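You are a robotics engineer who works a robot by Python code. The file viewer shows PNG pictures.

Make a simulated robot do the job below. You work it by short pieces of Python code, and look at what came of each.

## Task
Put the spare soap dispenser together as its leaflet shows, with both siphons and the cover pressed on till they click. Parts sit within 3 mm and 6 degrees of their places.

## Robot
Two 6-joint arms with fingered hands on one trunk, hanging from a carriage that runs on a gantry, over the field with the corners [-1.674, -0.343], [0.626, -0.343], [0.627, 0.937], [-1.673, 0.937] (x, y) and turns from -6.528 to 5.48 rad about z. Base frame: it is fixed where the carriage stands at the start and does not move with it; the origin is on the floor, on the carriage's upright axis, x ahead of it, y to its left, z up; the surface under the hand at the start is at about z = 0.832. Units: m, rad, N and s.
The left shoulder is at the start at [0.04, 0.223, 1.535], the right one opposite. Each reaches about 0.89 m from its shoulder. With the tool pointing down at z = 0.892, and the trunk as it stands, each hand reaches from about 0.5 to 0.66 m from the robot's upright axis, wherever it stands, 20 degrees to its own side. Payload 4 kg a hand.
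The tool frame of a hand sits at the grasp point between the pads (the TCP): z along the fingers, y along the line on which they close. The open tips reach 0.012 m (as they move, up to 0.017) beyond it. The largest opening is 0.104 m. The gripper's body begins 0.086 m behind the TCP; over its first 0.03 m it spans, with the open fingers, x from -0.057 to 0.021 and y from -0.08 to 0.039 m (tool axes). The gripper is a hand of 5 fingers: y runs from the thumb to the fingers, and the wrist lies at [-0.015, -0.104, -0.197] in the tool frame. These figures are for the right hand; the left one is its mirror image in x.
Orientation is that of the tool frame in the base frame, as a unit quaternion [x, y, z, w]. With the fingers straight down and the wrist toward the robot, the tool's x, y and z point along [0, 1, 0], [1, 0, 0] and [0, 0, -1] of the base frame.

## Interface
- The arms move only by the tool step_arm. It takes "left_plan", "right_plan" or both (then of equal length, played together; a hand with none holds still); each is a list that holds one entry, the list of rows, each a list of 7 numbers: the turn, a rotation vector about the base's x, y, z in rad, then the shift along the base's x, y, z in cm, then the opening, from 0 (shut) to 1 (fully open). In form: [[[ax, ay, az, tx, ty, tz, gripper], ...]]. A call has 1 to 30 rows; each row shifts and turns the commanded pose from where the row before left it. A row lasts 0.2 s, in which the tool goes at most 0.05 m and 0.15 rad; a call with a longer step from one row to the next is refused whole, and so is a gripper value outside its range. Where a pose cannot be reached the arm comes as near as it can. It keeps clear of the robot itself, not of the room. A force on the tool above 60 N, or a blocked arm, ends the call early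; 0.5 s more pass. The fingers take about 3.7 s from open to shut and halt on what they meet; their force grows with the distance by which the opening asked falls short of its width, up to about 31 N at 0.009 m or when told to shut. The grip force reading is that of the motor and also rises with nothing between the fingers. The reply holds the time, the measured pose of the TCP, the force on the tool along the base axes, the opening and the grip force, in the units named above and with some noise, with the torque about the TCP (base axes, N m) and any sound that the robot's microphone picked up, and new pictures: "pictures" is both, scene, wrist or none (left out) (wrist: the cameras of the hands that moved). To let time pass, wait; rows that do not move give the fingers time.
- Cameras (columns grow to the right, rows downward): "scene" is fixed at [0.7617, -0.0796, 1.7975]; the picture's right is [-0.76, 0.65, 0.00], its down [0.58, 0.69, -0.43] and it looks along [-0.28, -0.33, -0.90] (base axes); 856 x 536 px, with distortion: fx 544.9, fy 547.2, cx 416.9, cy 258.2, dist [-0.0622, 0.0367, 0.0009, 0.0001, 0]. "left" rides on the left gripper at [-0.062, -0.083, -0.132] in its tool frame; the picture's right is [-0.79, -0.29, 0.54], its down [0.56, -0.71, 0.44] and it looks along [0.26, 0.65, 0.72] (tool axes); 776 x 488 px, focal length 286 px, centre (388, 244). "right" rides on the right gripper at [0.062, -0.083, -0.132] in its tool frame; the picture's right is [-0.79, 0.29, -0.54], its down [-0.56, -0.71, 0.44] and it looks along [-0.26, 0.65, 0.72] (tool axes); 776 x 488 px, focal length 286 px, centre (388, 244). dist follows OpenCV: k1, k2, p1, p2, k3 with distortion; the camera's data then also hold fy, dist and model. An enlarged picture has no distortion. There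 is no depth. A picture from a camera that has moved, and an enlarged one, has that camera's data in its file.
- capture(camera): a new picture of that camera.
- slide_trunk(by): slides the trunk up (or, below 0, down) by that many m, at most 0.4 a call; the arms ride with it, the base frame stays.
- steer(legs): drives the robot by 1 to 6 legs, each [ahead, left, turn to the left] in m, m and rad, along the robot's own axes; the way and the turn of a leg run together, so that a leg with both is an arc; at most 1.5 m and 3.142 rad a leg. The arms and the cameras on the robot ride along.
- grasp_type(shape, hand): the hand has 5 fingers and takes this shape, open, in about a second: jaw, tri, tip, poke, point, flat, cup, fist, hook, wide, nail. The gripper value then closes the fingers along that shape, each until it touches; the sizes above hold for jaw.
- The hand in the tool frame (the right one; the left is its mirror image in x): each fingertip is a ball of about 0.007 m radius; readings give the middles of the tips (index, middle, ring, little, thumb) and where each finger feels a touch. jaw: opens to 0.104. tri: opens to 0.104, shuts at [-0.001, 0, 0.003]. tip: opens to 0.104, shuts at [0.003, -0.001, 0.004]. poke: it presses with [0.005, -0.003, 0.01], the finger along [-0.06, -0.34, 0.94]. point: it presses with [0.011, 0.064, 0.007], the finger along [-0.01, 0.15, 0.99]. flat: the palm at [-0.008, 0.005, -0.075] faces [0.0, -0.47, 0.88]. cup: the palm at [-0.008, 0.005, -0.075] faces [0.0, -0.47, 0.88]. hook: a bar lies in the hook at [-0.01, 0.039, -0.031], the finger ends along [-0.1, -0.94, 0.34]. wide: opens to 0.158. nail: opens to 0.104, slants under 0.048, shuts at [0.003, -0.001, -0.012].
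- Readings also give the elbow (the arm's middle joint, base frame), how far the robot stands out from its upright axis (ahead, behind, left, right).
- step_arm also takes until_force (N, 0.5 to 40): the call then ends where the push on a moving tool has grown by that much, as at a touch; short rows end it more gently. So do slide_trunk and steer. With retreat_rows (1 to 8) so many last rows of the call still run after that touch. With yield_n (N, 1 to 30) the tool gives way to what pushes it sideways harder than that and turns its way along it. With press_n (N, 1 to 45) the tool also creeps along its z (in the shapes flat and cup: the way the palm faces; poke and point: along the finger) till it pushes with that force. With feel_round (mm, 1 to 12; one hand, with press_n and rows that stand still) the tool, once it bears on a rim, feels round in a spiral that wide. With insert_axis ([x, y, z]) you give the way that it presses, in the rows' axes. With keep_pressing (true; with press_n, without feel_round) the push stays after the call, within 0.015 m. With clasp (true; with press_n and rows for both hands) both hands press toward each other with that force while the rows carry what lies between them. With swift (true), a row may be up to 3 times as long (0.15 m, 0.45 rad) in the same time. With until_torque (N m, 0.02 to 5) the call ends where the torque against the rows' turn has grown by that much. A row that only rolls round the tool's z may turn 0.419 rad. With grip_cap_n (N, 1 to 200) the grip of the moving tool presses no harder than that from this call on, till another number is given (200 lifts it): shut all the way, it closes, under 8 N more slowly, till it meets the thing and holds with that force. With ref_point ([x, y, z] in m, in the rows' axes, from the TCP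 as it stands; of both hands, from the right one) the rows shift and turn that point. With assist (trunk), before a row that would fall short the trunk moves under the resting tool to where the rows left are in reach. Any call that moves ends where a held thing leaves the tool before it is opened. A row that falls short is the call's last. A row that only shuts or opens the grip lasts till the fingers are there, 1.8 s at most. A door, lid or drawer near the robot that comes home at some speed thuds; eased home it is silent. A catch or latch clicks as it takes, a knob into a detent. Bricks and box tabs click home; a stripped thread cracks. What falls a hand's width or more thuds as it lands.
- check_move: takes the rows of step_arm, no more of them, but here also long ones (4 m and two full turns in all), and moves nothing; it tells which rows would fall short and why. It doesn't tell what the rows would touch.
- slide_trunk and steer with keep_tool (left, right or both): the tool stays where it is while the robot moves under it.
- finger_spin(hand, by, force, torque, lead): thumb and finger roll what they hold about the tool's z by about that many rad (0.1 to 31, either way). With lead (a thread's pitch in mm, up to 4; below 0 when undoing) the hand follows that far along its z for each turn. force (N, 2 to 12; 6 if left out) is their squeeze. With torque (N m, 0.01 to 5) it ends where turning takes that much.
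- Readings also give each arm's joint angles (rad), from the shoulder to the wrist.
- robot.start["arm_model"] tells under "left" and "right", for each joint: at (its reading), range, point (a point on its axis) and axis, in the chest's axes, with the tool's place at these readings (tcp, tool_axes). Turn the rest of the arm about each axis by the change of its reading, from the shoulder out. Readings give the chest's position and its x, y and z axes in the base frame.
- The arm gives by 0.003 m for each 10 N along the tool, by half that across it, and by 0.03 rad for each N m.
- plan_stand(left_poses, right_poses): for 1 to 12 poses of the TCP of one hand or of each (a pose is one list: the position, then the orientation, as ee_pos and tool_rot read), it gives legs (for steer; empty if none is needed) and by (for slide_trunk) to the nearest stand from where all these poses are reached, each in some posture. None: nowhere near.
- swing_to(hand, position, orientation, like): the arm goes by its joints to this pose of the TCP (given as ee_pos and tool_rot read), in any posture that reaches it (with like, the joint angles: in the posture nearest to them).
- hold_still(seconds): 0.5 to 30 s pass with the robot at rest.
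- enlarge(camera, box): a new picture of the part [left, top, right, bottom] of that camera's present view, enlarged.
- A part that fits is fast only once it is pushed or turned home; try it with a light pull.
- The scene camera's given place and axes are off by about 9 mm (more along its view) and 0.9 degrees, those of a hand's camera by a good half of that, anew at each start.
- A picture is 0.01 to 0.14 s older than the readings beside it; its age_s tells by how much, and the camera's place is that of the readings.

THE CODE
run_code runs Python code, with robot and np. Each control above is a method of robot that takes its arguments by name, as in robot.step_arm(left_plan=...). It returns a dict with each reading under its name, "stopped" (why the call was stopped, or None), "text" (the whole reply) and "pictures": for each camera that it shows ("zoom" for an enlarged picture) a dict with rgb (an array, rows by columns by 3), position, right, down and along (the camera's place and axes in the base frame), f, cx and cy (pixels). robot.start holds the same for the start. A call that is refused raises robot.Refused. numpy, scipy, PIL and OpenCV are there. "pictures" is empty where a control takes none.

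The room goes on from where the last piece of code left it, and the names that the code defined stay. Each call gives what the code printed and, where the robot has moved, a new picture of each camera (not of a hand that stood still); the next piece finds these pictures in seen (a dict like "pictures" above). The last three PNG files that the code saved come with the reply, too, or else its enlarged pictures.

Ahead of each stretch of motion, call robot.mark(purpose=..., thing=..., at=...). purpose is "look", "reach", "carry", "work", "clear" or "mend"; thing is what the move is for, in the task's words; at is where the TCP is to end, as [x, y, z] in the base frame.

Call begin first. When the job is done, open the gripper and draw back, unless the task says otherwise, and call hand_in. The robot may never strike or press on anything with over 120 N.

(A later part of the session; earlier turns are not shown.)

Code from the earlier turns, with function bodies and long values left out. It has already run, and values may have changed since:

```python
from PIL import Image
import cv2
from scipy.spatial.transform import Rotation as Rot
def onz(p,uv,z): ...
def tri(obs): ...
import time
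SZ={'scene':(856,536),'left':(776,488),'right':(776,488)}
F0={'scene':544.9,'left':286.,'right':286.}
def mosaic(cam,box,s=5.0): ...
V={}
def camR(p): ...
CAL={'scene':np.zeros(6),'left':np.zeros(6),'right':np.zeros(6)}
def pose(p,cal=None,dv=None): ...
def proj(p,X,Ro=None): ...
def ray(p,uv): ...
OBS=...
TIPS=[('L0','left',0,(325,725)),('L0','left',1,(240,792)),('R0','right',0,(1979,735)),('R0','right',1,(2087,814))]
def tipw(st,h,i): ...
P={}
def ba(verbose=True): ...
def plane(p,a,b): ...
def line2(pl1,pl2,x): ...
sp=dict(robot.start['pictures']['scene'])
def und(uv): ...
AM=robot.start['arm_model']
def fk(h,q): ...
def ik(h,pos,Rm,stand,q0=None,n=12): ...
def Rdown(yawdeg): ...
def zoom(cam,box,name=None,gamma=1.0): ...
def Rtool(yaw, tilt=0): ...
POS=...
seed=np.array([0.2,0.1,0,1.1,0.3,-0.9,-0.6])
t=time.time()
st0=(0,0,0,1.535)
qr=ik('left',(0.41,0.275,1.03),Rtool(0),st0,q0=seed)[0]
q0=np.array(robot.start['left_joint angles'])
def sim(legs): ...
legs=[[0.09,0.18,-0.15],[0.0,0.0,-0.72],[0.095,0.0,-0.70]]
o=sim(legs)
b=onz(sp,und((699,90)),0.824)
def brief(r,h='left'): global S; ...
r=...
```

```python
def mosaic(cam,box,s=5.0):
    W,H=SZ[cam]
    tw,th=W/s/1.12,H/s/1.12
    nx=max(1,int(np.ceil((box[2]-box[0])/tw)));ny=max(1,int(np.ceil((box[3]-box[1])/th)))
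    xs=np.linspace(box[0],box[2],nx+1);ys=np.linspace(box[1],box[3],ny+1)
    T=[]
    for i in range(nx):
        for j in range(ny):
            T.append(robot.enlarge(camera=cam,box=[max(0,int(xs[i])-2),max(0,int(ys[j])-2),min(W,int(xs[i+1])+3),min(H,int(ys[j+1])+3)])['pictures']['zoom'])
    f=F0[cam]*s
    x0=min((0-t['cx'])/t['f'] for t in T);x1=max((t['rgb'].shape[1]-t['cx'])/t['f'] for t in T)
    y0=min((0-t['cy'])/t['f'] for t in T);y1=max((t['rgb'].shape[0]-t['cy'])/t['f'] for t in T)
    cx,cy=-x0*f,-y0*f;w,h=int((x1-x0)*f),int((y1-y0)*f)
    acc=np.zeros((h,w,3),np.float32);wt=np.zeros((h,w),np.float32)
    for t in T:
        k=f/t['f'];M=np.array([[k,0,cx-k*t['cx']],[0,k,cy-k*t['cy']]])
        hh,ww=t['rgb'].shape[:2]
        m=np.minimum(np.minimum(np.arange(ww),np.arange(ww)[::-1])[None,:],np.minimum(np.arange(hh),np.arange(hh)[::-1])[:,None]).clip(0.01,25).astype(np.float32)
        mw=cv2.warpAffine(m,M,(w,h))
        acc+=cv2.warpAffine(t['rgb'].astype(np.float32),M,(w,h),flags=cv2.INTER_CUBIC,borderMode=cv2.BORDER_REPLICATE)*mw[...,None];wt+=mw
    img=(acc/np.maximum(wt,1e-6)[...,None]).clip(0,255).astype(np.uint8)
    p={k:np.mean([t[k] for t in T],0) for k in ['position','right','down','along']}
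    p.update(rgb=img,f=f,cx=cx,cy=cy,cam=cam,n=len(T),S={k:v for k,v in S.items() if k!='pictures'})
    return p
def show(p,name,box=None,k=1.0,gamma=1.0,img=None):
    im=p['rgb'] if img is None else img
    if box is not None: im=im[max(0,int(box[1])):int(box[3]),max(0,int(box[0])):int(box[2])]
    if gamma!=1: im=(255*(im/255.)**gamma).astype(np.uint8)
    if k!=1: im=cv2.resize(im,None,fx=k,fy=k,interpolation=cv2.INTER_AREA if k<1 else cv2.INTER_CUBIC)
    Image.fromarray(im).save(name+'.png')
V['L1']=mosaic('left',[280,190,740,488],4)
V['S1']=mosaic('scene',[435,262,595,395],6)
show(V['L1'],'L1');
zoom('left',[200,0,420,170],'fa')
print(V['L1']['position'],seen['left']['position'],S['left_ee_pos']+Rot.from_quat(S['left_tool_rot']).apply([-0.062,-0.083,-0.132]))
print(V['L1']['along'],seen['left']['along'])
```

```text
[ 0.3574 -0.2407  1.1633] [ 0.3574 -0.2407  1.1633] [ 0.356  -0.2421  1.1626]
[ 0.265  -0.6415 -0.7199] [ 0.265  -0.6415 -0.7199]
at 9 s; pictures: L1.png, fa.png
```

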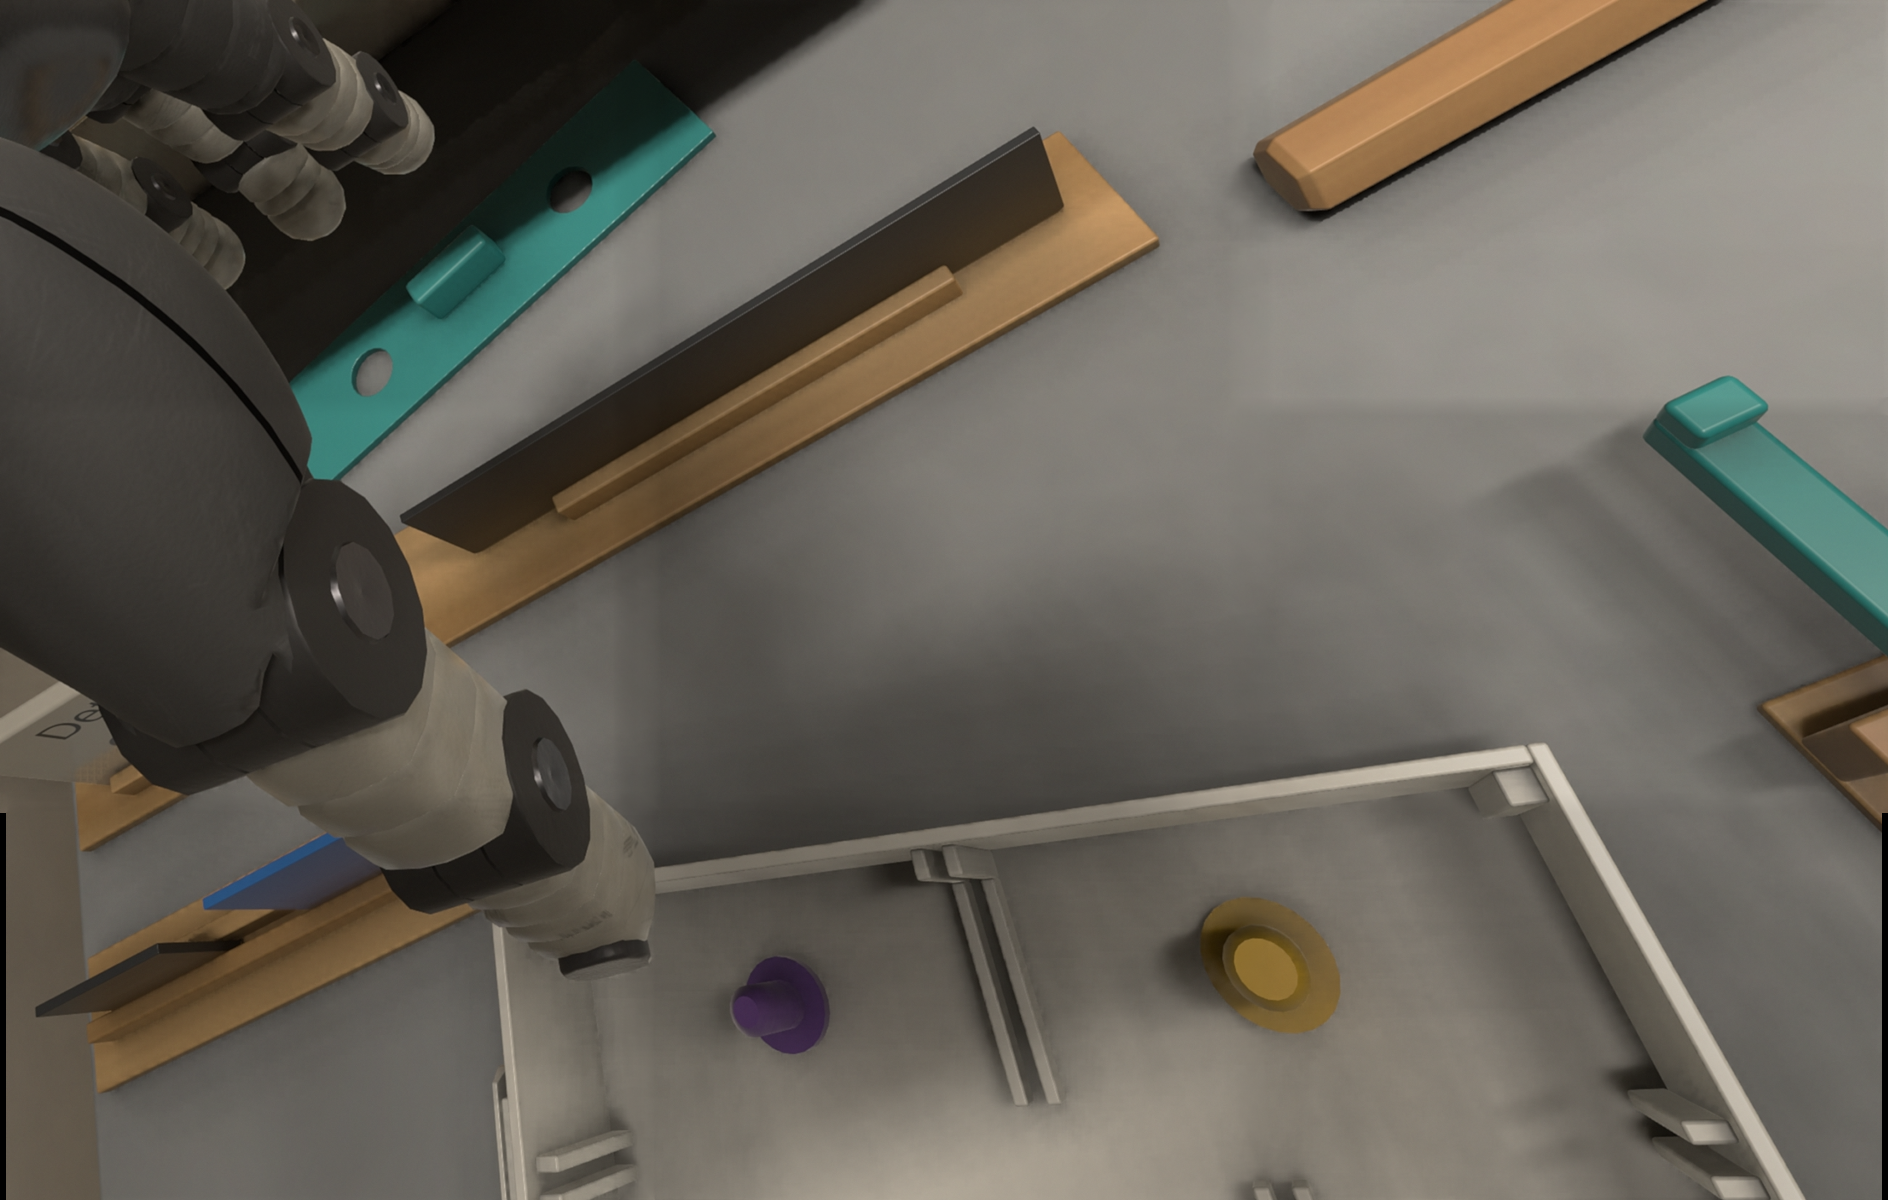

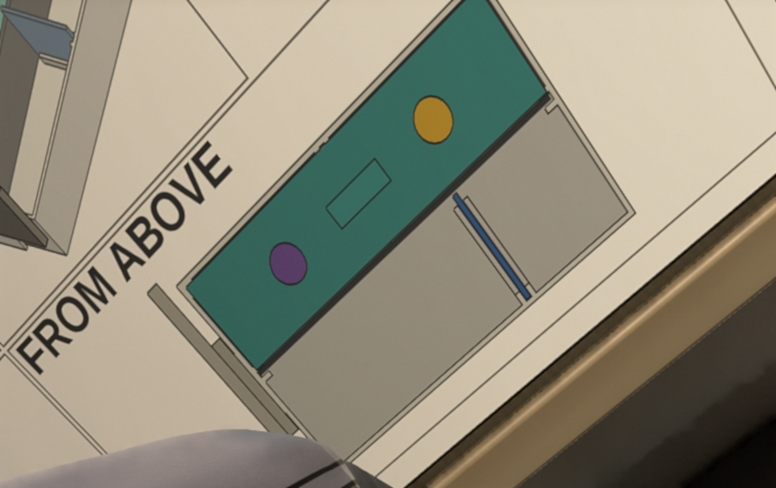

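```python
for n,uv in dict(B=(1547,743),yp=(1265,969),pp=(747,1009),s1a=(1158,240),s1b=(1060,132),s1c=(82,848),s2c=(99,1089),ld0=(1036,130),ld1=(401,518),bl1=(204,905),dk1=(36,1012),dk0=(160,946),cvc=(715,132),h0=(570,190),h1=(372,372)).items(): OBS[n]['L1']=uv
OBS['rb0']=dict(S0=(1512,622),R0=(455,833),L1=(1708,1131))
OBS['rb1']=dict(S0=(1522,638),R0=(425,807),L1=(1738,1186))
OBS['rf0']=dict(S0=(965,891),R0=(1280,446),L1=(548,1164))
OBS['rf1']=dict(S0=(974,908),R0=(1263,429))
OBS['rd0']=dict(S0=(1175,624),R0=(1080,749),L1=(953,859))
OBS['rd1']=dict(S0=(1158,632),R0=(1105,735),L1=(921,864))
OBS['fd0']=dict(S0=(1229,772),R0=(941,689),L1=(1052,1102))
OBS['fd1']=dict(S0=(1212,780),R0=(966,677),L1=(1020,1104))
OBS['fb0']=dict(S0=(1355,760),R0=(738,726),L1=(1302,1188))
OBS['fb1']=dict(S0=(1339,768),R0=(767,712),L1=(1262,1187))
OBS['cp0']=dict(S0=(1431,501),L1=(1519,787))
OBS['T0']=dict(S0=(906,862),R0=(1347,468),L1=(496,1085))
OBS['T1']=dict(S0=(979,991),R0=(1235,356),L0=(1667,1204))
ba()
cen=np.mean([P[n] for n in 'ABCD'],0);u=(P['A']-P['B']+P['D']-P['C']);yaw=np.arctan2(u[1],u[0]);print(cen,np.degrees(yaw))
Rt=Rot.from_euler('z',yaw).as_matrix()
for n in P:
    if n=='zt':continue
    if n in 'A B C D yp pp rb0 rb1 rf0 rf1 rd0 rd1 fd0 fd1 fb0 fb1 cp0 T0 T1'.split(): print(n,np.round((P[n]-cen)@Rt*1000,1))
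    else: print(n,P[n])
```

```text
res B R0 [-4.1658 -0.5479]
res rd0 R0 [3.8916 0.8204]
res T1 S0 [0.1617 9.5737]
res T1 R0 [-8.6585  0.213 ]
tip L0 [5.7502 4.6995]
tip L0 [-2.1659  2.6005]
tip R0 [1.7763 5.7345]
tip R0 [-1.9691  4.4006]
cost 69.1934364732038 zt 0.8211569468285198 0.002360430808152769
{'scene': array([ 0.0091, -0.0124,  0.008 ,  0.0055,  0.0015, -0.0019]), 'left': array([-0.0002,  0.0098,  0.0017,  0.0029,  0.0028,  0.0005]), 'right': array([ 0.0021, -0.0056, -0.0018, -0.0021,  0.0002, -0.0067])}
sd [0.0027 0.0031 0.003  0.0029 0.0028 0.003  0.0027 0.0025 0.0024 0.0008 0.0008 0.0013 0.0026 0.0026 0.0029 0.0011 0.0011 0.0015] [0.001  0.0007 0.0021]
L0 [-0.0002  0.     -0.0003 -0.0001 -0.      0.0002]
L1 [ 0.0001 -0.0001  0.0002  0.     -0.0001 -0.0003]
R0 [ 0.0001  0.      0.0001 -0.0001  0.      0.    ]
[ 0.4274 -0.2133  0.8693] -14.222571929952943
A [109.6 -62.2  -0. ]
B [-109.6  -62.1   -0. ]
C [-109.8   62.1    0.1]
D [109.7  62.2   0. ]
yp [-52.7 -32.4 -14.3]
pp [ 52.8 -32.6 -14.8]
ps [ 0.6376 -0.1524  0.8529]
ys [ 0.6322 -0.4537  0.8519]
s2a [ 0.5262 -0.308   0.8239]
s2b [ 0.5262 -0.3469  0.8239]
s2c [ 0.7055 -0.309   0.824 ]
s2d [ 0.706  -0.3476  0.8239]
s1a [ 0.2859 -0.3816  0.824 ]
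s1b [ 0.2856 -0.4259  0.824 ]
s1c [ 0.7052 -0.384   0.8239]
s1d [ 0.7057 -0.4276  0.824 ]
ld0 [ 0.2991 -0.4038  0.8713]
ld1 [ 0.5116 -0.4049  0.8713]
bl0 [ 0.5407 -0.3278  0.8813]
bl1 [ 0.6009 -0.3275  0.8813]
dk1 [ 0.6869 -0.3282  0.8651]
dk0 [ 0.6346 -0.3282  0.8646]
cva [ 0.5788 -0.46    0.8225]
cvb [ 0.5887 -0.5107  0.8226]
cvc [ 0.3705 -0.5006  0.8225]
h1 [ 0.5321 -0.4958  0.8226]
h0 [ 0.4278 -0.5159  0.8225]
pn1 [ 0.6836 -0.4024  0.8975]
pn0 [ 0.5461 -0.4014  0.8966]
rb0 [-103.4   -7.4   -4.8]
rb1 [-103.4   -0.8   -4.2]
rf0 [103.6  -7.2  -4.8]
rf1 [103.6  -0.7  -4.5]
rd0 [ -3.6 -56.1  -4.2]
rd1 [  3.2 -56.1  -4. ]
fd0 [ -3.  -11.4 -38.9]
fd1 [  3.7 -11.4 -38.8]
fb0 [-43.4   3.5 -39.7]
fb1 [-36.7   3.3 -39.3]
cp0 [-103.3  -56.2   -4.2]
T0 [115.5 -22.7  -4.1]
T1 [115.6  26.   -7.9]
at 9 s; pictures: none, as the robot has not moved
```

```python
def crop(p,X,half,k,gamma=1.0,img=None):
    uv=proj(p,X) if len(X)==3 else np.array(X)
    M=np.array([[k,0,-k*(uv[0]-half)],[0,k,-k*(uv[1]-half)]],float)
    im=cv2.warpAffine(p['rgb'] if img is None else img,M,(int(2*half*k),int(2*half*k)),flags=cv2.INTER_CUBIC)
    return (255*(im/255.)**gamma).astype(np.uint8)
def sheet(ims,name,cols=3):
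    while len(ims)%cols: ims.append(np.zeros_like(ims[0]))
    Image.fromarray(np.vstack([np.hstack(ims[i:i+cols]) for i in range(0,len(ims),cols)])).save(name+'.png')
sheet([crop(V['S1'],P['rb0'],50,4),crop(V['S1'],P['rf1'],100,2),crop(V['S1'],P['rd0'],50,4),crop(V['R0'],(570,490),50,4),crop(V['R0'],P['rb0'],50,4),crop(V['L0'],(1720,1220),100,2)],'c')
```

```text
at 9 s; pictures: c.png
```

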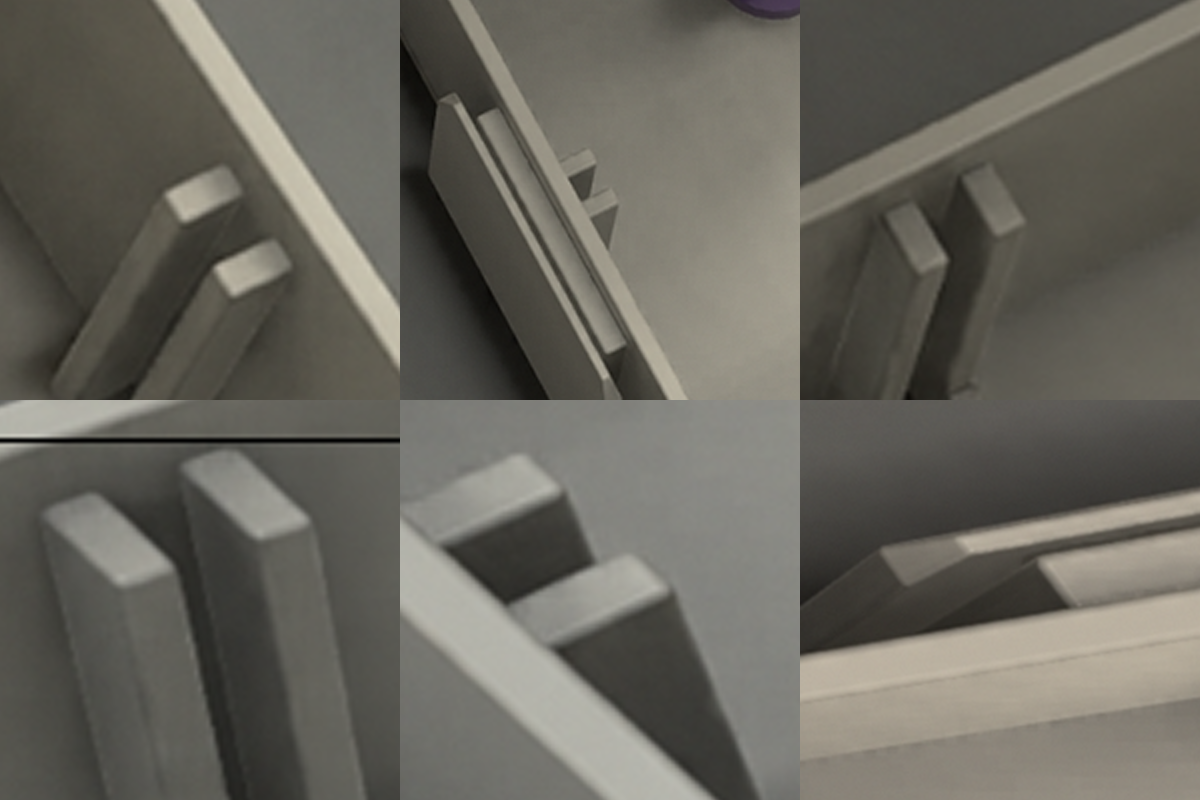

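```python
lib = r'''
from scipy.ndimage import map_coordinates
def B(x0,x1,y0,y1,z0,z1,use='tv'): return ('b',np.array([x0+x1,y0+y1,z0+z1])/2e3,np.abs([x1-x0,y1-y0,z1-z0])/2e3,use)
def Cy(x,y,r,z0,z1,use='ts'): return ('c',np.array([x,y,(z0+z1)/2])/1e3,np.array([r,r,(z1-z0)/2])/1e3,use)
def prims(o,g):
    if o=='tray':
        L,W,H,t=g['L']/2,g['W']/2,g['H'],g['t'];hr=H-g['rdrop'];ga=g['gap']/2;rw=g['rw'];rd=g['rd'];fl=g['fl']
        p=[B(L-t,L,-W,W,0,H,'tvb'),B(-L,-L+t,-W,W,0,H,'tvb'),B(-L+t,L-t,-W,-W+t,0,H,'tb'),B(-L+t,L-t,W-t,W,0,H,'tb'),B(-L+t,L-t,-W+t,W-t,0,fl,'')]
        for s in (1,-1):
            for e in (1,-1): p.append(B(e*(L-t),e*(L-t-rd),g['v0']+s*ga,g['v0']+s*(ga+rw),fl,hr))
            p.append(B(g['u1']+s*ga,g['u1']+s*(ga+rw),-W+t,-W+t+rd,fl,hr))
            p.append(B(g['u2']+s*ga,g['u2']+s*(ga+rw),W-t,W-t-rd,fl,hr))
            p.append(B(g['u1']+s*ga,g['u1']+s*(ga+rw),-W+t+rd,g['f1'],fl,g['fh'],'t'))
            p.append(B(g['u2']+s*ga,g['u2']+s*(ga+rw),W-t-rd,g['f2'],fl,g['fh'],'t'))
            p.append(B(s*(L-t),s*(L-t-g['cp']),-W+t,-W+t+g['cp'],fl,hr))
        p+=[B(L,L+g['nk'],-g['nw'],g['nw'],g['Tb'],g['nh'],'t'),B(L+g['nk'],L+g['nk']+g['Tt'],-g['Tw'],g['Tw'],g['Tb'],g['Th'],'v')]
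        for k,s in (('y',-1),('p',1)):
            p+=[Cy(s*g['pu'],g['pv'],g[k+'fr'],fl,g['fz'],'t'),Cy(s*g['pu'],g['pv'],g[k+'pr'],g['fz'],g['pz']-4,'s'),Cy(s*g['pu'],g['pv'],g[k+'tr'],g['pz']-4,g['pz'],'t')]
        return p
    if o in('ld','dk','bl','pn','s1','s2'): return [B(-g[o+'L']/2,g[o+'L']/2,-g[o+'T']/2,g[o+'T']/2,0,g[o+'H'],'tvb')]+([B(g[o+'r0'],g[o+'r1'],s*g[o+'g'],s*(g[o+'g']+g['srw']),g[o+'H'],g['srh'],'t') for s in(1,-1)] if o in('s1','s2') else [])
    if o=='cv': return [B(-g['cvL']/2,g['cvL']/2,-g['cvW']/2,g['cvW']/2,0,g['cvH'],'tb'),B(-g['gL']/2,g['gL']/2,g['gv']-g['gW']/2,g['gv']+g['gW']/2,g['cvH'],g['gH'],'tv'),Cy(g['hu0'],g['hv'],g['hr'],g['cvH']-0.01,g['cvH'],'h'),Cy(g['hu1'],g['hv'],g['hr'],g['cvH']-0.01,g['cvH'],'h')]
    if o in('ys','ps'): return [Cy(0,0,g[o+'r'],0,g['sH']-g['sc'],'sb'),Cy(0,0,g[o+'R'],g['sH']-g['sc'],g['sH'],'tb')]
PK=['x','y','z','a','b','c']
def setpose(k,pos,yaw=0,a=0,b=0):
    for n,v in zip(PK,list(np.array(pos)*1e3)+[a,b,yaw]): G[k+'.'+n]=float(v)
def setposeR(k,R,pos):
    e=Rot.from_matrix(R).as_euler('xyz',degrees=True);setpose(k,pos,e[2],e[0],e[1])
def eul(a,b,c):
    a,b,c=np.radians([a,b,c]);ca,sa,cb,sb,cc,sc=np.cos(a),np.sin(a),np.cos(b),np.sin(b),np.cos(c),np.sin(c)
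    return np.array([[cb*cc,sa*sb*cc-ca*sc,ca*sb*cc+sa*sc],[cb*sc,sa*sb*sc+ca*cc,ca*sb*sc-sa*cc],[-sb,sa*cb,ca*cb]])
def gp(k,g=None):
    g=g or G;return eul(g.get(k+'.a',0),g.get(k+'.b',0),g.get(k+'.c',0)),np.array([g.get(k+'.x',0),g.get(k+'.y',0),g.get(k+'.z',0)])/1e3
def keys(k,s='xyzabc'): return [k+'.'+n for n in s]
FLIP=np.diag([1.,-1,-1])
def nom(v,g):
    p=V[v]
    if 'R' not in p: p['R']=camR(p)
    Rd,td=gp('d'+v,g);c=p['position']-p['R']@RCT.T@PCT if p['cam']=='left' else p['position']
    return Rd@p['R'],c+Rd@(p['position']-c)+td
def vpose(v,g=None):
    g=g or G;R,o=nom(v,g);Rc,tc=gp(V[v]['cam'],g);return R@Rc,o+R@tc
def vtool(v,g=None):
    R,o=nom(v,g or G);Rt=R@RCT.T;return Rt,o-Rt@PCT
def opose(v,o,g=None):
    g=g or G;k=V[v]['objs'][o];R,t=gp(k,g)
    if k[0]=='H':
        Rt,pt=vtool(V[v].get('hand',v),g);Rt=Rt@FLIP;return Rt@R,pt+Rt@t
    return R,t
def vproj(v,X,g=None): return proj(V[v],X,vpose(v,g))
def vray(v,uv):
    p=V[v];R,o=vpose(v);d=R@np.array([(uv[0]-p['cx'])/p['f'],(uv[1]-p['cy'])/p['f'],1]);return o,d/np.linalg.norm(d)
def vplane(v,uv,p0,n):
    o,d=vray(v,uv);return o+d*((np.array(p0)-o)@n)/(d@n)
def world(v,g):
    out=[]
    for o in V[v]['objs']:
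        R,t=opose(v,o,g)
        for ty,c,h,use in prims(o,g): out.append((ty,R@c+t,R,h,use,o))
    return out
def samples(v,step=9):
    Wd=world(v,G);Rc,oc=vpose(v);p=V[v];I=[];Lc=[];Tn=[]
    for i,(ty,c,R,h,use,o) in enumerate(Wd):
        segs=[];cl=(oc-c)@R
        if ty=='b':
            for ax in range(3):
                a,b=[k for k in range(3) if k!=ax]
                for sa in(1,-1):
                    for sb in(1,-1):
                        kind='v' if ax==2 else('t' if sb>0 else 'b')
                        if kind not in use or not(cl[a]*sa>h[a] or cl[b]*sb>h[b]): continue
                        l=np.zeros(3);l[a]=sa;l[b]=sb;segs.append((l,ax))
        else:
            if 's' in use and np.hypot(*cl[:2])>h[0]*1.5:
                a0=np.arctan2(cl[1],cl[0]);da=np.arccos(h[0]/np.hypot(*cl[:2]))
                for s in(1,-1): segs.append((np.array([np.cos(a0+s*da),np.sin(a0+s*da),0]),2))
            n=int(np.clip(2*np.pi*h[0]*p['f']/np.linalg.norm(cl)/step*1.5,12,60))
            for z in [1]*('t' in use or 'h' in use)+[-1]*('b' in use):
                for a in np.arange(n)*2*np.pi/n: I.append(i);Lc.append([np.cos(a),np.sin(a),z]);Tn.append([-np.sin(a),np.cos(a),0])
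        for l,ax in segs:
            e=np.eye(3)[ax];ends=np.array([c+R@(h*(l-e)),c+R@(h*(l+e))])
            if ((ends-oc)@Rc[:,2]).min()<0.02: continue
            uv=proj(p,ends,(Rc,oc));ln=np.linalg.norm(uv[0]-uv[1])
            if ln<9: continue
            n=int(np.clip(ln/step,1,50));m=1-2*min(5,ln/3)/ln
            for s in (np.arange(n)+0.5)/n*2-1: I.append(i);Lc.append(l+e*s*m);Tn.append(e)
    I=np.array(I);Lc=np.array(Lc);Tn=np.array(Tn)
    C=np.array([w[1] for w in Wd]);RR=np.array([w[2] for w in Wd]);HH=np.array([w[3] for w in Wd])
    X=C[I]+np.einsum('nij,nj->ni',RR[I],HH[I]*Lc);T=np.einsum('nij,nj->ni',RR[I],Tn)
    vis=(X-oc)@Rc[:,2]>0.02
    for j,(ty,c,R,h,use,o) in enumerate(Wd):
        if use=='h': continue
        a=(X-c)@R;d=(oc-X)@R;d=np.where(np.abs(d)<1e-9,1e-9,d);hs=h-2e-5
        if ty=='b':
            t1=(-hs-a)/d;t2=(hs-a)/d;tn=np.minimum(t1,t2).max(1);tf=np.maximum(t1,t2).min(1)
            vis&=~((np.abs(a)<h+5e-5).all(1)&(I!=j)&np.array([Wd[i][5]==o and Wd[i][4]!='h' for i in I]))
        else:
            A=(d[:,:2]**2).sum(1);Bq=(a[:,:2]*d[:,:2]).sum(1);D=Bq**2-A*((a[:,:2]**2).sum(1)-hs[0]**2);sq=np.sqrt(np.maximum(D,0))
            t1=(-hs[2]-a[:,2])/d[:,2];t2=(hs[2]-a[:,2])/d[:,2]
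            tn=np.maximum((-Bq-sq)/A,np.minimum(t1,t2));tf=np.where(D>0,np.minimum((-Bq+sq)/A,np.maximum(t1,t2)),-9)
        vis&=~((tn<tf)&(tf>0))
    uv=proj(p,X,(Rc,oc));tt=proj(p,X+T*1e-4,(Rc,oc))-uv;tt/=np.linalg.norm(tt,axis=1)[:,None]+1e-12
    hh,ww=p['rgb'].shape[:2];vis&=(uv[:,0]>15)&(uv[:,0]<ww-15)&(uv[:,1]>15)&(uv[:,1]<hh-15)
    if 'mask' in p: vis&=p['mask'][np.clip(uv[:,1],0,hh-1).astype(int),np.clip(uv[:,0],0,ww-1).astype(int)]==0
    return dict(I=I[vis],L=Lc[vis],uv=uv[vis],t=tt[vis],n=np.c_[-tt[vis,1],tt[vis,0]],o=np.array([Wd[i][5] for i in I[vis]]))
def setmask(v,polys,k=1):
    m=np.zeros(V[v]['rgb'].shape[:2],np.uint8)
    for q in polys: cv2.fillPoly(m,[(np.array(q)*k).astype(np.int32)],1)
    V[v]['mask']=m
def match(v,rad,only=None):
    s=samples(v);p=V[v]
    if only is not None:
        k=np.isin(s['o'],only);s={a:b[k] for a,b in s.items()}
    if 'g' not in p: p['g']=np.sqrt(cv2.GaussianBlur(p['rgb'].astype(np.float32),(0,0),0.8)+4)
    r=np.arange(-rad-1.5,rad+1.51,0.5);al=np.arange(-3,3.1,1.5)
    Q=s['uv'][:,None,None,:]+r[None,:,None,None]*s['n'][:,None,None,:]+al[None,None,:,None]*s['t'][:,None,None,:]
    pr=np.stack([map_coordinates(p['g'][...,c],[Q[...,1],Q[...,0]],order=1,mode='nearest').mean(2) for c in range(3)],-1)
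    gm=np.linalg.norm(pr[:,2:]-pr[:,:-2],axis=2);rr=r[1:-1]
    pk=(gm[:,1:-1]>=gm[:,2:])&(gm[:,1:-1]>gm[:,:-2])&(gm[:,1:-1]>0.13)
    sc=np.sqrt(gm[:,1:-1])*pk*np.exp(-0.5*(rr[1:-1]/(0.8*rad))**2);j=sc.argmax(1)+1;ok=sc.max(1)>0;i=np.arange(len(j))
    a,b,c=gm[i,j-1],gm[i,j],gm[i,j+1];off=rr[j]+0.25*(a-c)/np.minimum(a-2*b+c,-1e-9)
    s['m']=s['uv']+off[:,None]*s['n'];s['w']=np.clip(b/0.6,0.25,1);s['off']=off
    return {k:x[ok] for k,x in s.items()}
def vres(v,s,g):
    Wd=world(v,g);C=np.array([w[1] for w in Wd]);RR=np.array([w[2] for w in Wd]);HH=np.array([w[3] for w in Wd]);I=s['I']
    return ((vproj(v,C[I]+np.einsum('nij,nj->ni',RR[I],HH[I]*s['L']),g)-s['m'])*s['n']).sum(1)
def fit(views,free,rads=(6,4,2.5,2),prior={},only=None,quiet=False,extra=None):
    for k in free: G.setdefault(k,0.)
    pr={k:(G[k],5.) for k in free};pr.update({k:x for k,x in PRIOR.items() if k in pr});pr.update(prior)
    mu=np.array([pr[k][0] for k in free]);sg=np.array([pr[k][1] for k in free])
    for rad in rads:
        M={v:match(v,rad,only) for v in views};w0=np.concatenate([M[v]['w'] for v in views])
        def f(x):
            g=dict(G);g.update(zip(free,x));return np.concatenate([vres(v,M[v],g) for v in views]+([np.atleast_1d(extra(g))] if extra else []))
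        x=np.array([G[k] for k in free]);r0=f(x);J=np.stack([(f(x+1e-3*e)-r0)/1e-3 for e in np.eye(len(x))],1);dx=np.zeros(len(x));n=len(w0)
        for it in range(12):
            r=r0+J@dx;w=np.r_[w0**2/(1+(r[:n]/max(0.8,rad/3))**2)/4,np.ones(len(r)-n)]
            Hs=J.T@(J*w[:,None])+np.diag(1/sg**2);dx=-np.linalg.solve(Hs,J.T@(w*r0)+(x-mu)/sg**2)
        G.update(zip(free,map(float,x+dx)))
    SD.update(zip(free,np.sqrt(np.diag(np.linalg.inv(Hs)))))
    if not quiet: print(' '.join('%s n=%d med=%.2f'%(v,len(M[v]['w']),np.median(np.abs(vres(v,M[v],G)))) for v in views))
def pp(ks): print(', '.join('%s=%.2f(%.2f)'%(k,G.get(k,0),SD.get(k,0)) for k in ks))
def ocrop(v,X,half,k,gamma=0.8,dots=True):
    uv=vproj(v,X) if len(X)==3 else np.array(X,float);im=crop(V[v],uv,half,k,gamma).copy()
    if dots:
        s=samples(v,6)
        for q,t,o in zip(s['uv'],s['t'],s['o']):
            c=(q-uv+half)*k;cv2.line(im,tuple(((c-t*2)*16).astype(int)),tuple(((c+t*2)*16).astype(int)),(255,0,0) if o=='tray' else (0,255,0),1,cv2.LINE_AA,4)
    return im
def over(v,name,k=0.6,gamma=0.8):
    im=cv2.resize((255*(V[v]['rgb']/255.)**gamma).astype(np.uint8),None,fx=k,fy=k,interpolation=cv2.INTER_AREA);s=samples(v)
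    for q,o in zip(s['uv'],s['o']): cv2.circle(im,tuple((q*k*16).astype(int)),10,(255,0,0) if o=='tray' else (0,255,0),-1,cv2.LINE_AA,4)
    Image.fromarray(im).save(name+'.png')
'''
open('lib.py','w').write(lib);exec(lib)
Rt0=Rot.from_quat(robot.start['left_tool_rot']).as_matrix();Rt1=Rot.from_quat(S['left_tool_rot']).as_matrix()
print(Rt0.T@camR(V['L0']),Rt0.T@(V['L0']['position']-robot.start['left_ee_pos']));print(Rt1.T@camR(V['L1']),Rt1.T@(V['L1']['position']-S['left_ee_pos']))
Rm0=np.array(AM['left']['tool_axes']).T;print(Rm0.T@camR(V['L0']),Rm0.T@(V['L0']['position']-AM['left']['tcp']-np.array([0,0,1.535])))
Rm0=np.array(AM['right']['tool_axes']).T;print(Rm0.T@camR(V['R0']),Rm0.T@(V['R0']['position']-AM['right']['tcp']-np.array([0,0,1.535])))
```

```text
[[-0.7899  0.5569  0.2567]
 [-0.2876 -0.7062  0.647 ]
 [ 0.5415  0.4372  0.718 ]] [-0.0601 -0.0817 -0.1313]
[[-0.7863  0.5616  0.2576]
 [-0.2902 -0.7037  0.6485]
 [ 0.5455  0.4352  0.7163]] [-0.0606 -0.0844 -0.1327]
[[-0.7891  0.5578  0.2574]
 [-0.2876 -0.7057  0.6475]
 [ 0.5428  0.4369  0.7173]] [-0.0616 -0.0825 -0.1302]
[[-0.7894 -0.5577 -0.2566]
 [ 0.2885 -0.706   0.6468]
 [-0.5419  0.4365  0.7182]] [ 0.061  -0.083  -0.1312]
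at 9 s; pictures: none, as the robot has not moved
```

```python
PCT=np.array([-0.0617,-0.083,-0.1318]);u_,_,v_=np.linalg.svd(np.array([[-0.7893,0.5577,0.2570],[-0.288,-0.7058,0.6472],[0.5423,0.4367,0.7178]]));RCT=u_@v_
G=dict(L=219.4,W=124.4,H=49.3,t=3,rdrop=4.3,gap=3.7,rw=3,rd=6,fl=4,v0=-4,u1=0,u2=-40,f1=-11.4,f2=3.4,fh=10,cp=6,nk=5,nw=20,Tb=3,nh=42,Tt=2.5,Tw=25,Th=40,pu=52.8,pv=-32.5,yfr=11.5,pfr=9.5,fz=7,ypr=7,ppr=5,ytr=5,ptr=3,pz=35,
 ldL=212.6,ldT=3,ldH=47.3,dkL=52.4,dkT=3,dkH=41,blL=60.3,blT=3,blH=57.3,pnL=139,pnT=8,pnH=73,s1L=420,s1T=44,s1H=4,s2L=179.6,s2T=39,s2H=4,s1r0=-160,s1r1=-15,s1g=2,s2r0=-80,s2r1=80,s2g=2,srw=6,srh=12,
 cvL=212.3,cvW=51.7,cvH=2.8,gL=36,gW=12,gv=0,gH=20,hu0=-53,hu1=53,hv=0,hr=10,ysr=10.5,ysR=12,psr=8.5,psR=12,sH=32.5,sc=4)
SD={};PRIOR={}
for c in CAL:
    for n,x in zip(PK,list(CAL[c][3:]*1e3)+list(np.degrees(CAL[c][:3]))): G[c+'.'+n]=x;PRIOR[c+'.'+n]=(0,(7 if n in 'xyz' else 0.6)*(1 if c=='scene' else 0.55))
zt=0.820
def mid(a,b,z): return np.r_[(P[a]+P[b])[:2]/2,z]
def ang(a,b): d=P[b]-P[a];return np.degrees(np.arctan2(d[1],d[0]))
setpose('tray0',np.r_[cen[:2],zt],np.degrees(yaw))
for o in ('ld','dk','bl','pn'): setpose(o+'0',mid(o+'0',o+'1',zt+0.004),ang(o+'0',o+'1'))
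setpose('s10',mid('s1a','s1d',zt),ang('s1a','s1c'));setpose('s20',mid('s2a','s2d',zt),ang('s2a','s2c'))
setpose('cv0',mid('cvb','cvc',zt),ang('cvc','cva'));setpose('ys0',mid('ys','ys',zt));setpose('ps0',mid('ps','ps',zt))
OB={o:o+'0' for o in 'tray ld dk bl pn s1 s2 cv ys ps'.split()}
for v in V: V[v]['objs']=dict(OB)
setmask('S0',[[(1270,890),(1330,795),(1410,810),(1480,940),(1560,850),(1802,810),(1802,1524),(960,1524),(1340,1150),(1400,1100),(1330,945)],[(0,0),(830,0),(0,605)]])
setmask('L0',[[(0,460),(380,690),(260,1040),(600,1440),(600,1590),(0,1590)]])
setmask('R0',[[(1920,730),(2100,550),(2476,400),(2476,1800),(1640,1800),(1660,1560),(1915,1340),(2065,870)]])
setmask('L1',[[(0,0),(330,0),(445,130),(240,290),(320,470),(430,610),(665,860),(660,985),(550,985),(100,770),(0,600)]])
def dkeys(v,a=0.06,t=0.4):
    for n in PK: PRIOR['d'+v+'.'+n]=(0,t if n in 'xyz' else a)
    return keys('d'+v)
over('S0','o1',0.7)
```

```text
at 9 s; pictures: o1.png
```

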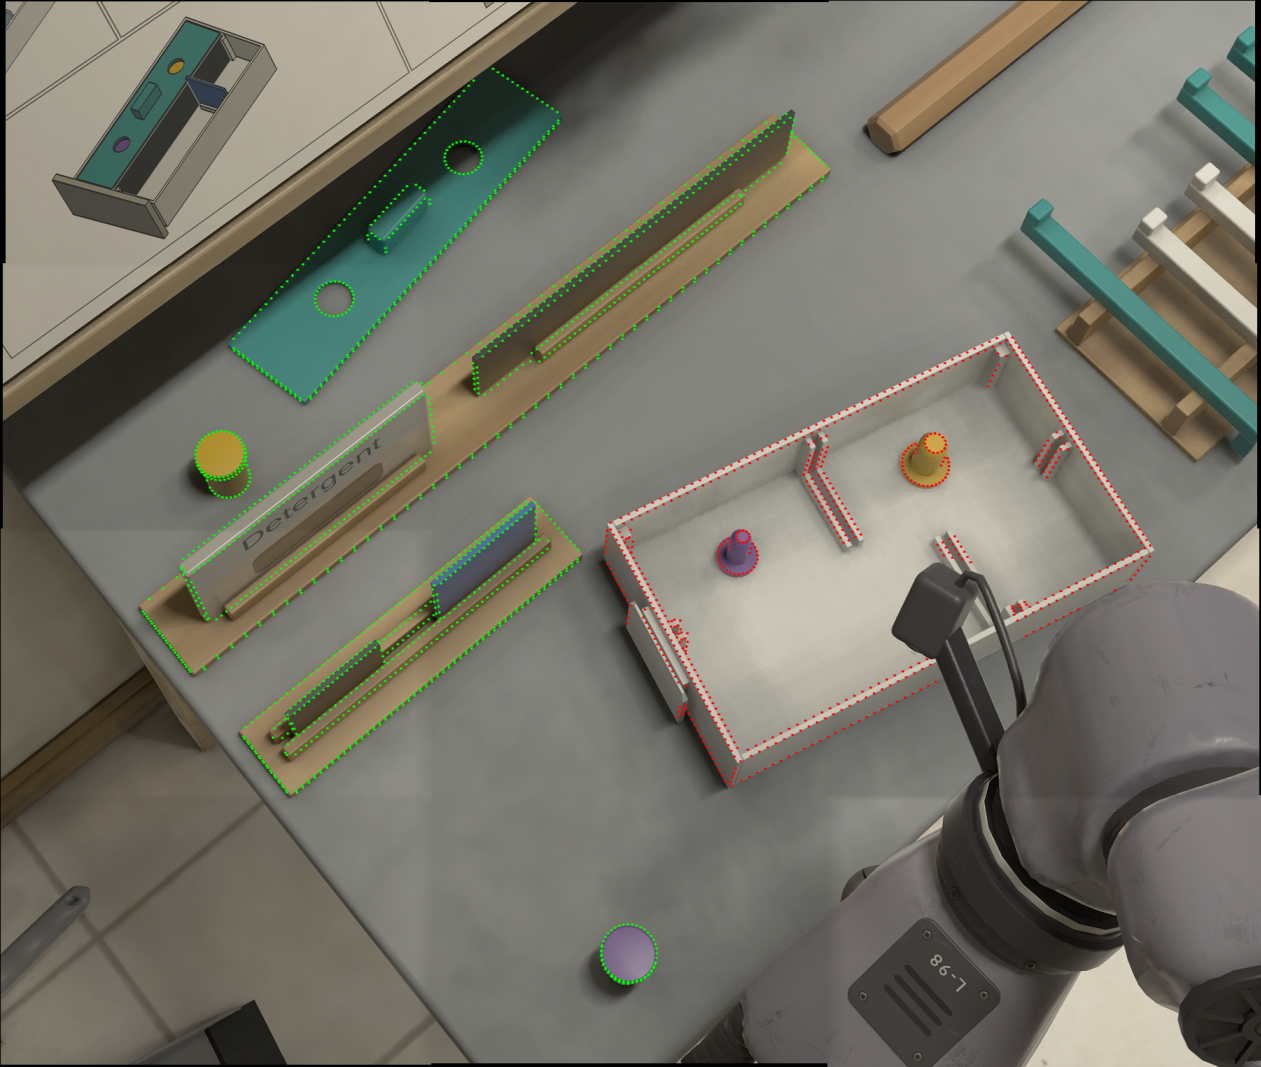

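```python
G.update(gH=16.5,srh=14,zt=820.)
TRAYK='L W H t rdrop gap rw rd v0 u1 u2 f1 f2 fh cp nk nw nh Tt Tw pu pv yfr pfr fz ypr ppr ytr ptr pz'.split()
PARTK='ldL ldT ldH dkL dkT dkH blL blT blH pnL pnT pnH s1L s1T s1H s2L s2T s2H s1r0 s1r1 s1g s2r0 s2r1 s2g srw srh cvL cvW cvH gL gW gv gH hu0 hu1 hv hr ysr ysR psr psR sH sc'.split()
POSEK=keys('tray0','xyzc')+keys('s10','xyzc')+keys('s20','xyzc')+keys('cv0','xyzc')+keys('ys0','xyz')+keys('ps0','xyz')+sum([keys(o+'0','xyzac') for o in('ld','dk','bl','pn')],[])+['zt']
def ex0(g):
    r=[(g[o+'0.z']-g['zt'])/0.02 for o in('tray','s1','s2','cv','ys','ps')]+[(g[o+'0.z']-g['zt']-g['s1H'])/0.02 for o in('ld','dk','bl','pn')]+[(g['s1H']-g['s2H'])/0.02]
    for v,h,i,uv in TIPS: r+=list((vproj(v,tipw(robot.start,h,i),g)-uv)/12)
    return np.array(r)
CAMK=keys('scene')+keys('left')+keys('right')
t=time.time()
views=['S0','S1','R0','L0','L1']
fit(views,TRAYK+PARTK+POSEK+CAMK+dkeys('R0')+dkeys('L0')+dkeys('L1'),rads=(5,4,3,2.5,2,2),extra=ex0);print(time.time()-t)
for ks in (TRAYK,PARTK,POSEK,CAMK,keys('dR0')+keys('dL0')+keys('dL1')): pp(ks)
sheet([ocrop('S0',P['rb0'],50,4),ocrop('S0',P['rf1'],100,2),ocrop('L1',P['ld0'],50,4),ocrop('R0',(570,490),50,4),ocrop('L1',(455,270),100,2),ocrop('R0',P['ps'],100,2)],'c')
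```

```text
S0 n=2017 med=0.21 S1 n=957 med=0.22 R0 n=2355 med=0.23 L0 n=539 med=0.34 L1 n=1366 med=0.21
5.02969765663147
L=220.21(0.54), W=125.06(0.31), H=49.31(0.19), t=2.78(0.03), rdrop=4.98(0.14), gap=3.99(0.05), rw=2.73(0.04), rd=6.06(0.05), v0=-4.00(0.05), u1=-0.02(0.04), u2=-40.08(0.11), f1=-11.31(0.23), f2=3.14(0.36), fh=11.37(0.17), cp=5.99(0.09), nk=4.35(0.07), nw=19.20(0.19), nh=42.21(0.46), Tt=2.67(0.14), Tw=26.02(0.22), pu=53.08(0.14), pv=-32.54(0.09), yfr=11.96(0.05), pfr=9.94(0.06), fz=7.44(0.21), ypr=6.76(0.13), ppr=5.05(0.14), ytr=5.02(0.06), ptr=3.02(0.11), pz=34.73(0.26)
ldL=212.90(0.59), ldT=2.92(0.07), ldH=46.24(0.28), dkL=52.45(0.22), dkT=2.83(0.07), dkH=40.11(0.21), blL=60.53(0.37), blT=2.90(0.11), blH=56.28(0.38), pnL=138.19(0.45), pnT=7.45(0.11), pnH=70.20(0.46), s1L=420.21(1.03), s1T=44.47(0.14), s1H=5.05(0.12), s2L=179.69(0.46), s2T=39.76(0.12), s2H=5.05(0.12), s1r0=-159.90(0.51), s1r1=-13.87(0.93), s1g=2.15(0.06), s2r0=-79.36(0.49), s2r1=80.36(0.36), s2g=2.42(0.05), srw=5.46(0.06), srh=16.50(0.14), cvL=212.65(0.55), cvW=52.66(0.17), cvH=3.31(0.15), gL=35.24(0.42), gW=11.82(0.25), gv=0.27(0.26), gH=20.98(0.45), hu0=-53.00(0.20), hu1=53.08(0.20), hv=0.11(0.11), hr=9.99(0.07), ysr=10.52(0.14), ysR=11.77(0.10), psr=8.54(0.12), psR=11.64(0.06), sH=33.29(0.21), sc=4.87(0.28)
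tray0.x=427.92(0.45), tray0.y=-213.47(0.41), tray0.z=819.04(1.12), tray0.c=-14.13(0.14), s10.x=496.11(0.84), s10.y=-404.80(0.74), s10.z=819.05(1.12), s10.c=-0.27(0.14), s20.x=616.62(0.84), s20.y=-327.86(0.73), s20.z=819.05(1.12), s20.c=-0.24(0.14), cv0.x=480.44(1.05), cv0.y=-505.93(0.96), cv0.z=819.05(1.12), cv0.c=11.09(0.15), ys0.x=633.12(1.09), ys0.y=-453.72(0.97), ys0.z=819.04(1.12), ps0.x=638.56(0.70), ps0.y=-152.27(0.65), ps0.z=819.05(1.12), ld0.x=406.03(0.81), ld0.y=-405.25(0.75), ld0.z=824.10(1.11), ld0.a=-0.79(0.22), ld0.c=-0.27(0.14), dk0.x=661.60(0.92), dk0.y=-328.18(0.82), dk0.z=824.10(1.11), dk0.a=-0.05(0.28), dk0.c=-0.28(0.19), bl0.x=571.69(0.79), bl0.y=-327.82(0.68), bl0.z=824.10(1.11), bl0.a=-0.04(0.18), bl0.c=-0.28(0.20), pn0.x=616.51(0.97), pn0.y=-401.89(0.86), pn0.z=824.10(1.11), pn0.a=0.22(0.16), pn0.c=-0.17(0.16), zt=819.05(1.12)
scene.x=4.33(1.19), scene.y=2.63(1.13), scene.z=-1.62(2.10), scene.a=0.55(0.05), scene.b=-0.67(0.07), scene.c=0.47(0.13), left.x=3.00(0.65), left.y=2.04(0.67), left.z=1.35(0.83), left.a=-0.16(0.09), left.b=0.56(0.08), left.c=0.16(0.11), right.x=-2.48(0.96), right.y=1.20(0.78), right.z=-5.92(1.12), right.a=0.26(0.10), right.b=-0.26(0.09), right.c=-0.17(0.12)
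dR0.x=-0.06(0.40), dR0.y=0.03(0.40), dR0.z=0.03(0.40), dR0.a=0.01(0.06), dR0.b=-0.00(0.06), dR0.c=0.01(0.06), dL0.x=-0.06(0.39), dL0.y=-0.01(0.39), dL0.z=0.50(0.33), dL0.a=-0.03(0.05), dL0.b=-0.01(0.05), dL0.c=-0.03(0.04), dL1.x=0.00(0.39), dL1.y=-0.04(0.39), dL1.z=-0.54(0.33), dL1.a=0.03(0.05), dL1.b=-0.02(0.05), dL1.c=0.02(0.04)
at 9 s; pictures: c.png
```

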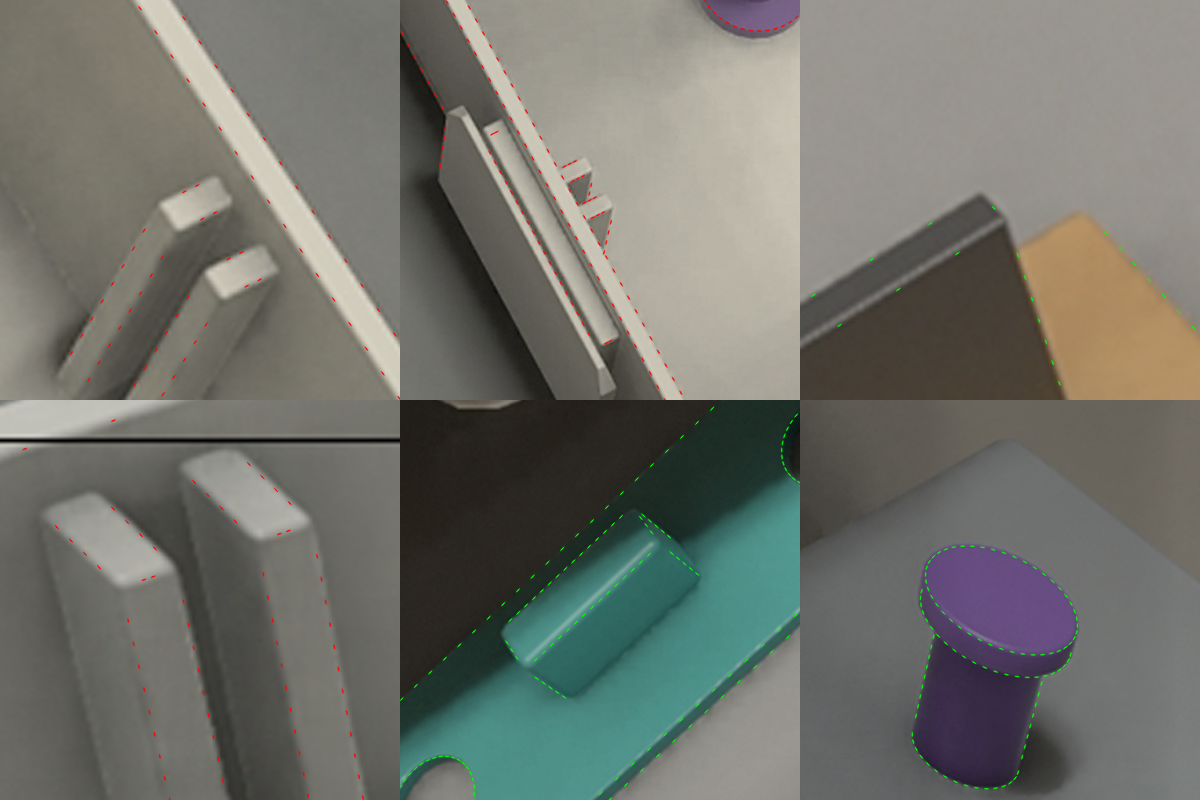

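```python
robot.mark(purpose='reach',thing='long divider',at=[0.406,-0.405,0.863])
r=robot.grasp_type(shape='tri',hand='left');brief(r)
r=robot.slide_trunk(by=-0.07);brief(r);print(r['left_fingertips'],r['chest position'],r['right_ee_pos'])
V['L2']=mosaic('left',[270,160,776,488],4);V['L2']['objs']=dict(OB)
over('L2','o1',0.5)
```

```text
t 10.0 stop None pos [0.4187, -0.3239, 1.03] yaw -89.08 z [-0.004  0.004 -1.   ] F [0.6, -0.3, 0.3] T [0.02, 0.0, 0.04] w 0.1038 ff 0.2
t 11.4 stop None pos [0.4193, -0.323, 0.9606] yaw -89.08 z [-0.004  0.004 -1.   ] F [-0.1, -0.6, 0.0] T [-0.01, 0.0, -0.01] w 0.1038 ff 0.0
[[-0.0115, 0.0575, 0.0035], [0.01, 0.0592, 0.0043], [0.0258, -0.0071, -0.0548], [0.042, -0.01, -0.0623], [0.0001, -0.0601, 0.0023]] [0.1371, 0.0826, 1.4641] [-0.2688, -0.2417, 1.0152]
at 11 s; pictures: scene, right, left, o1.png
```

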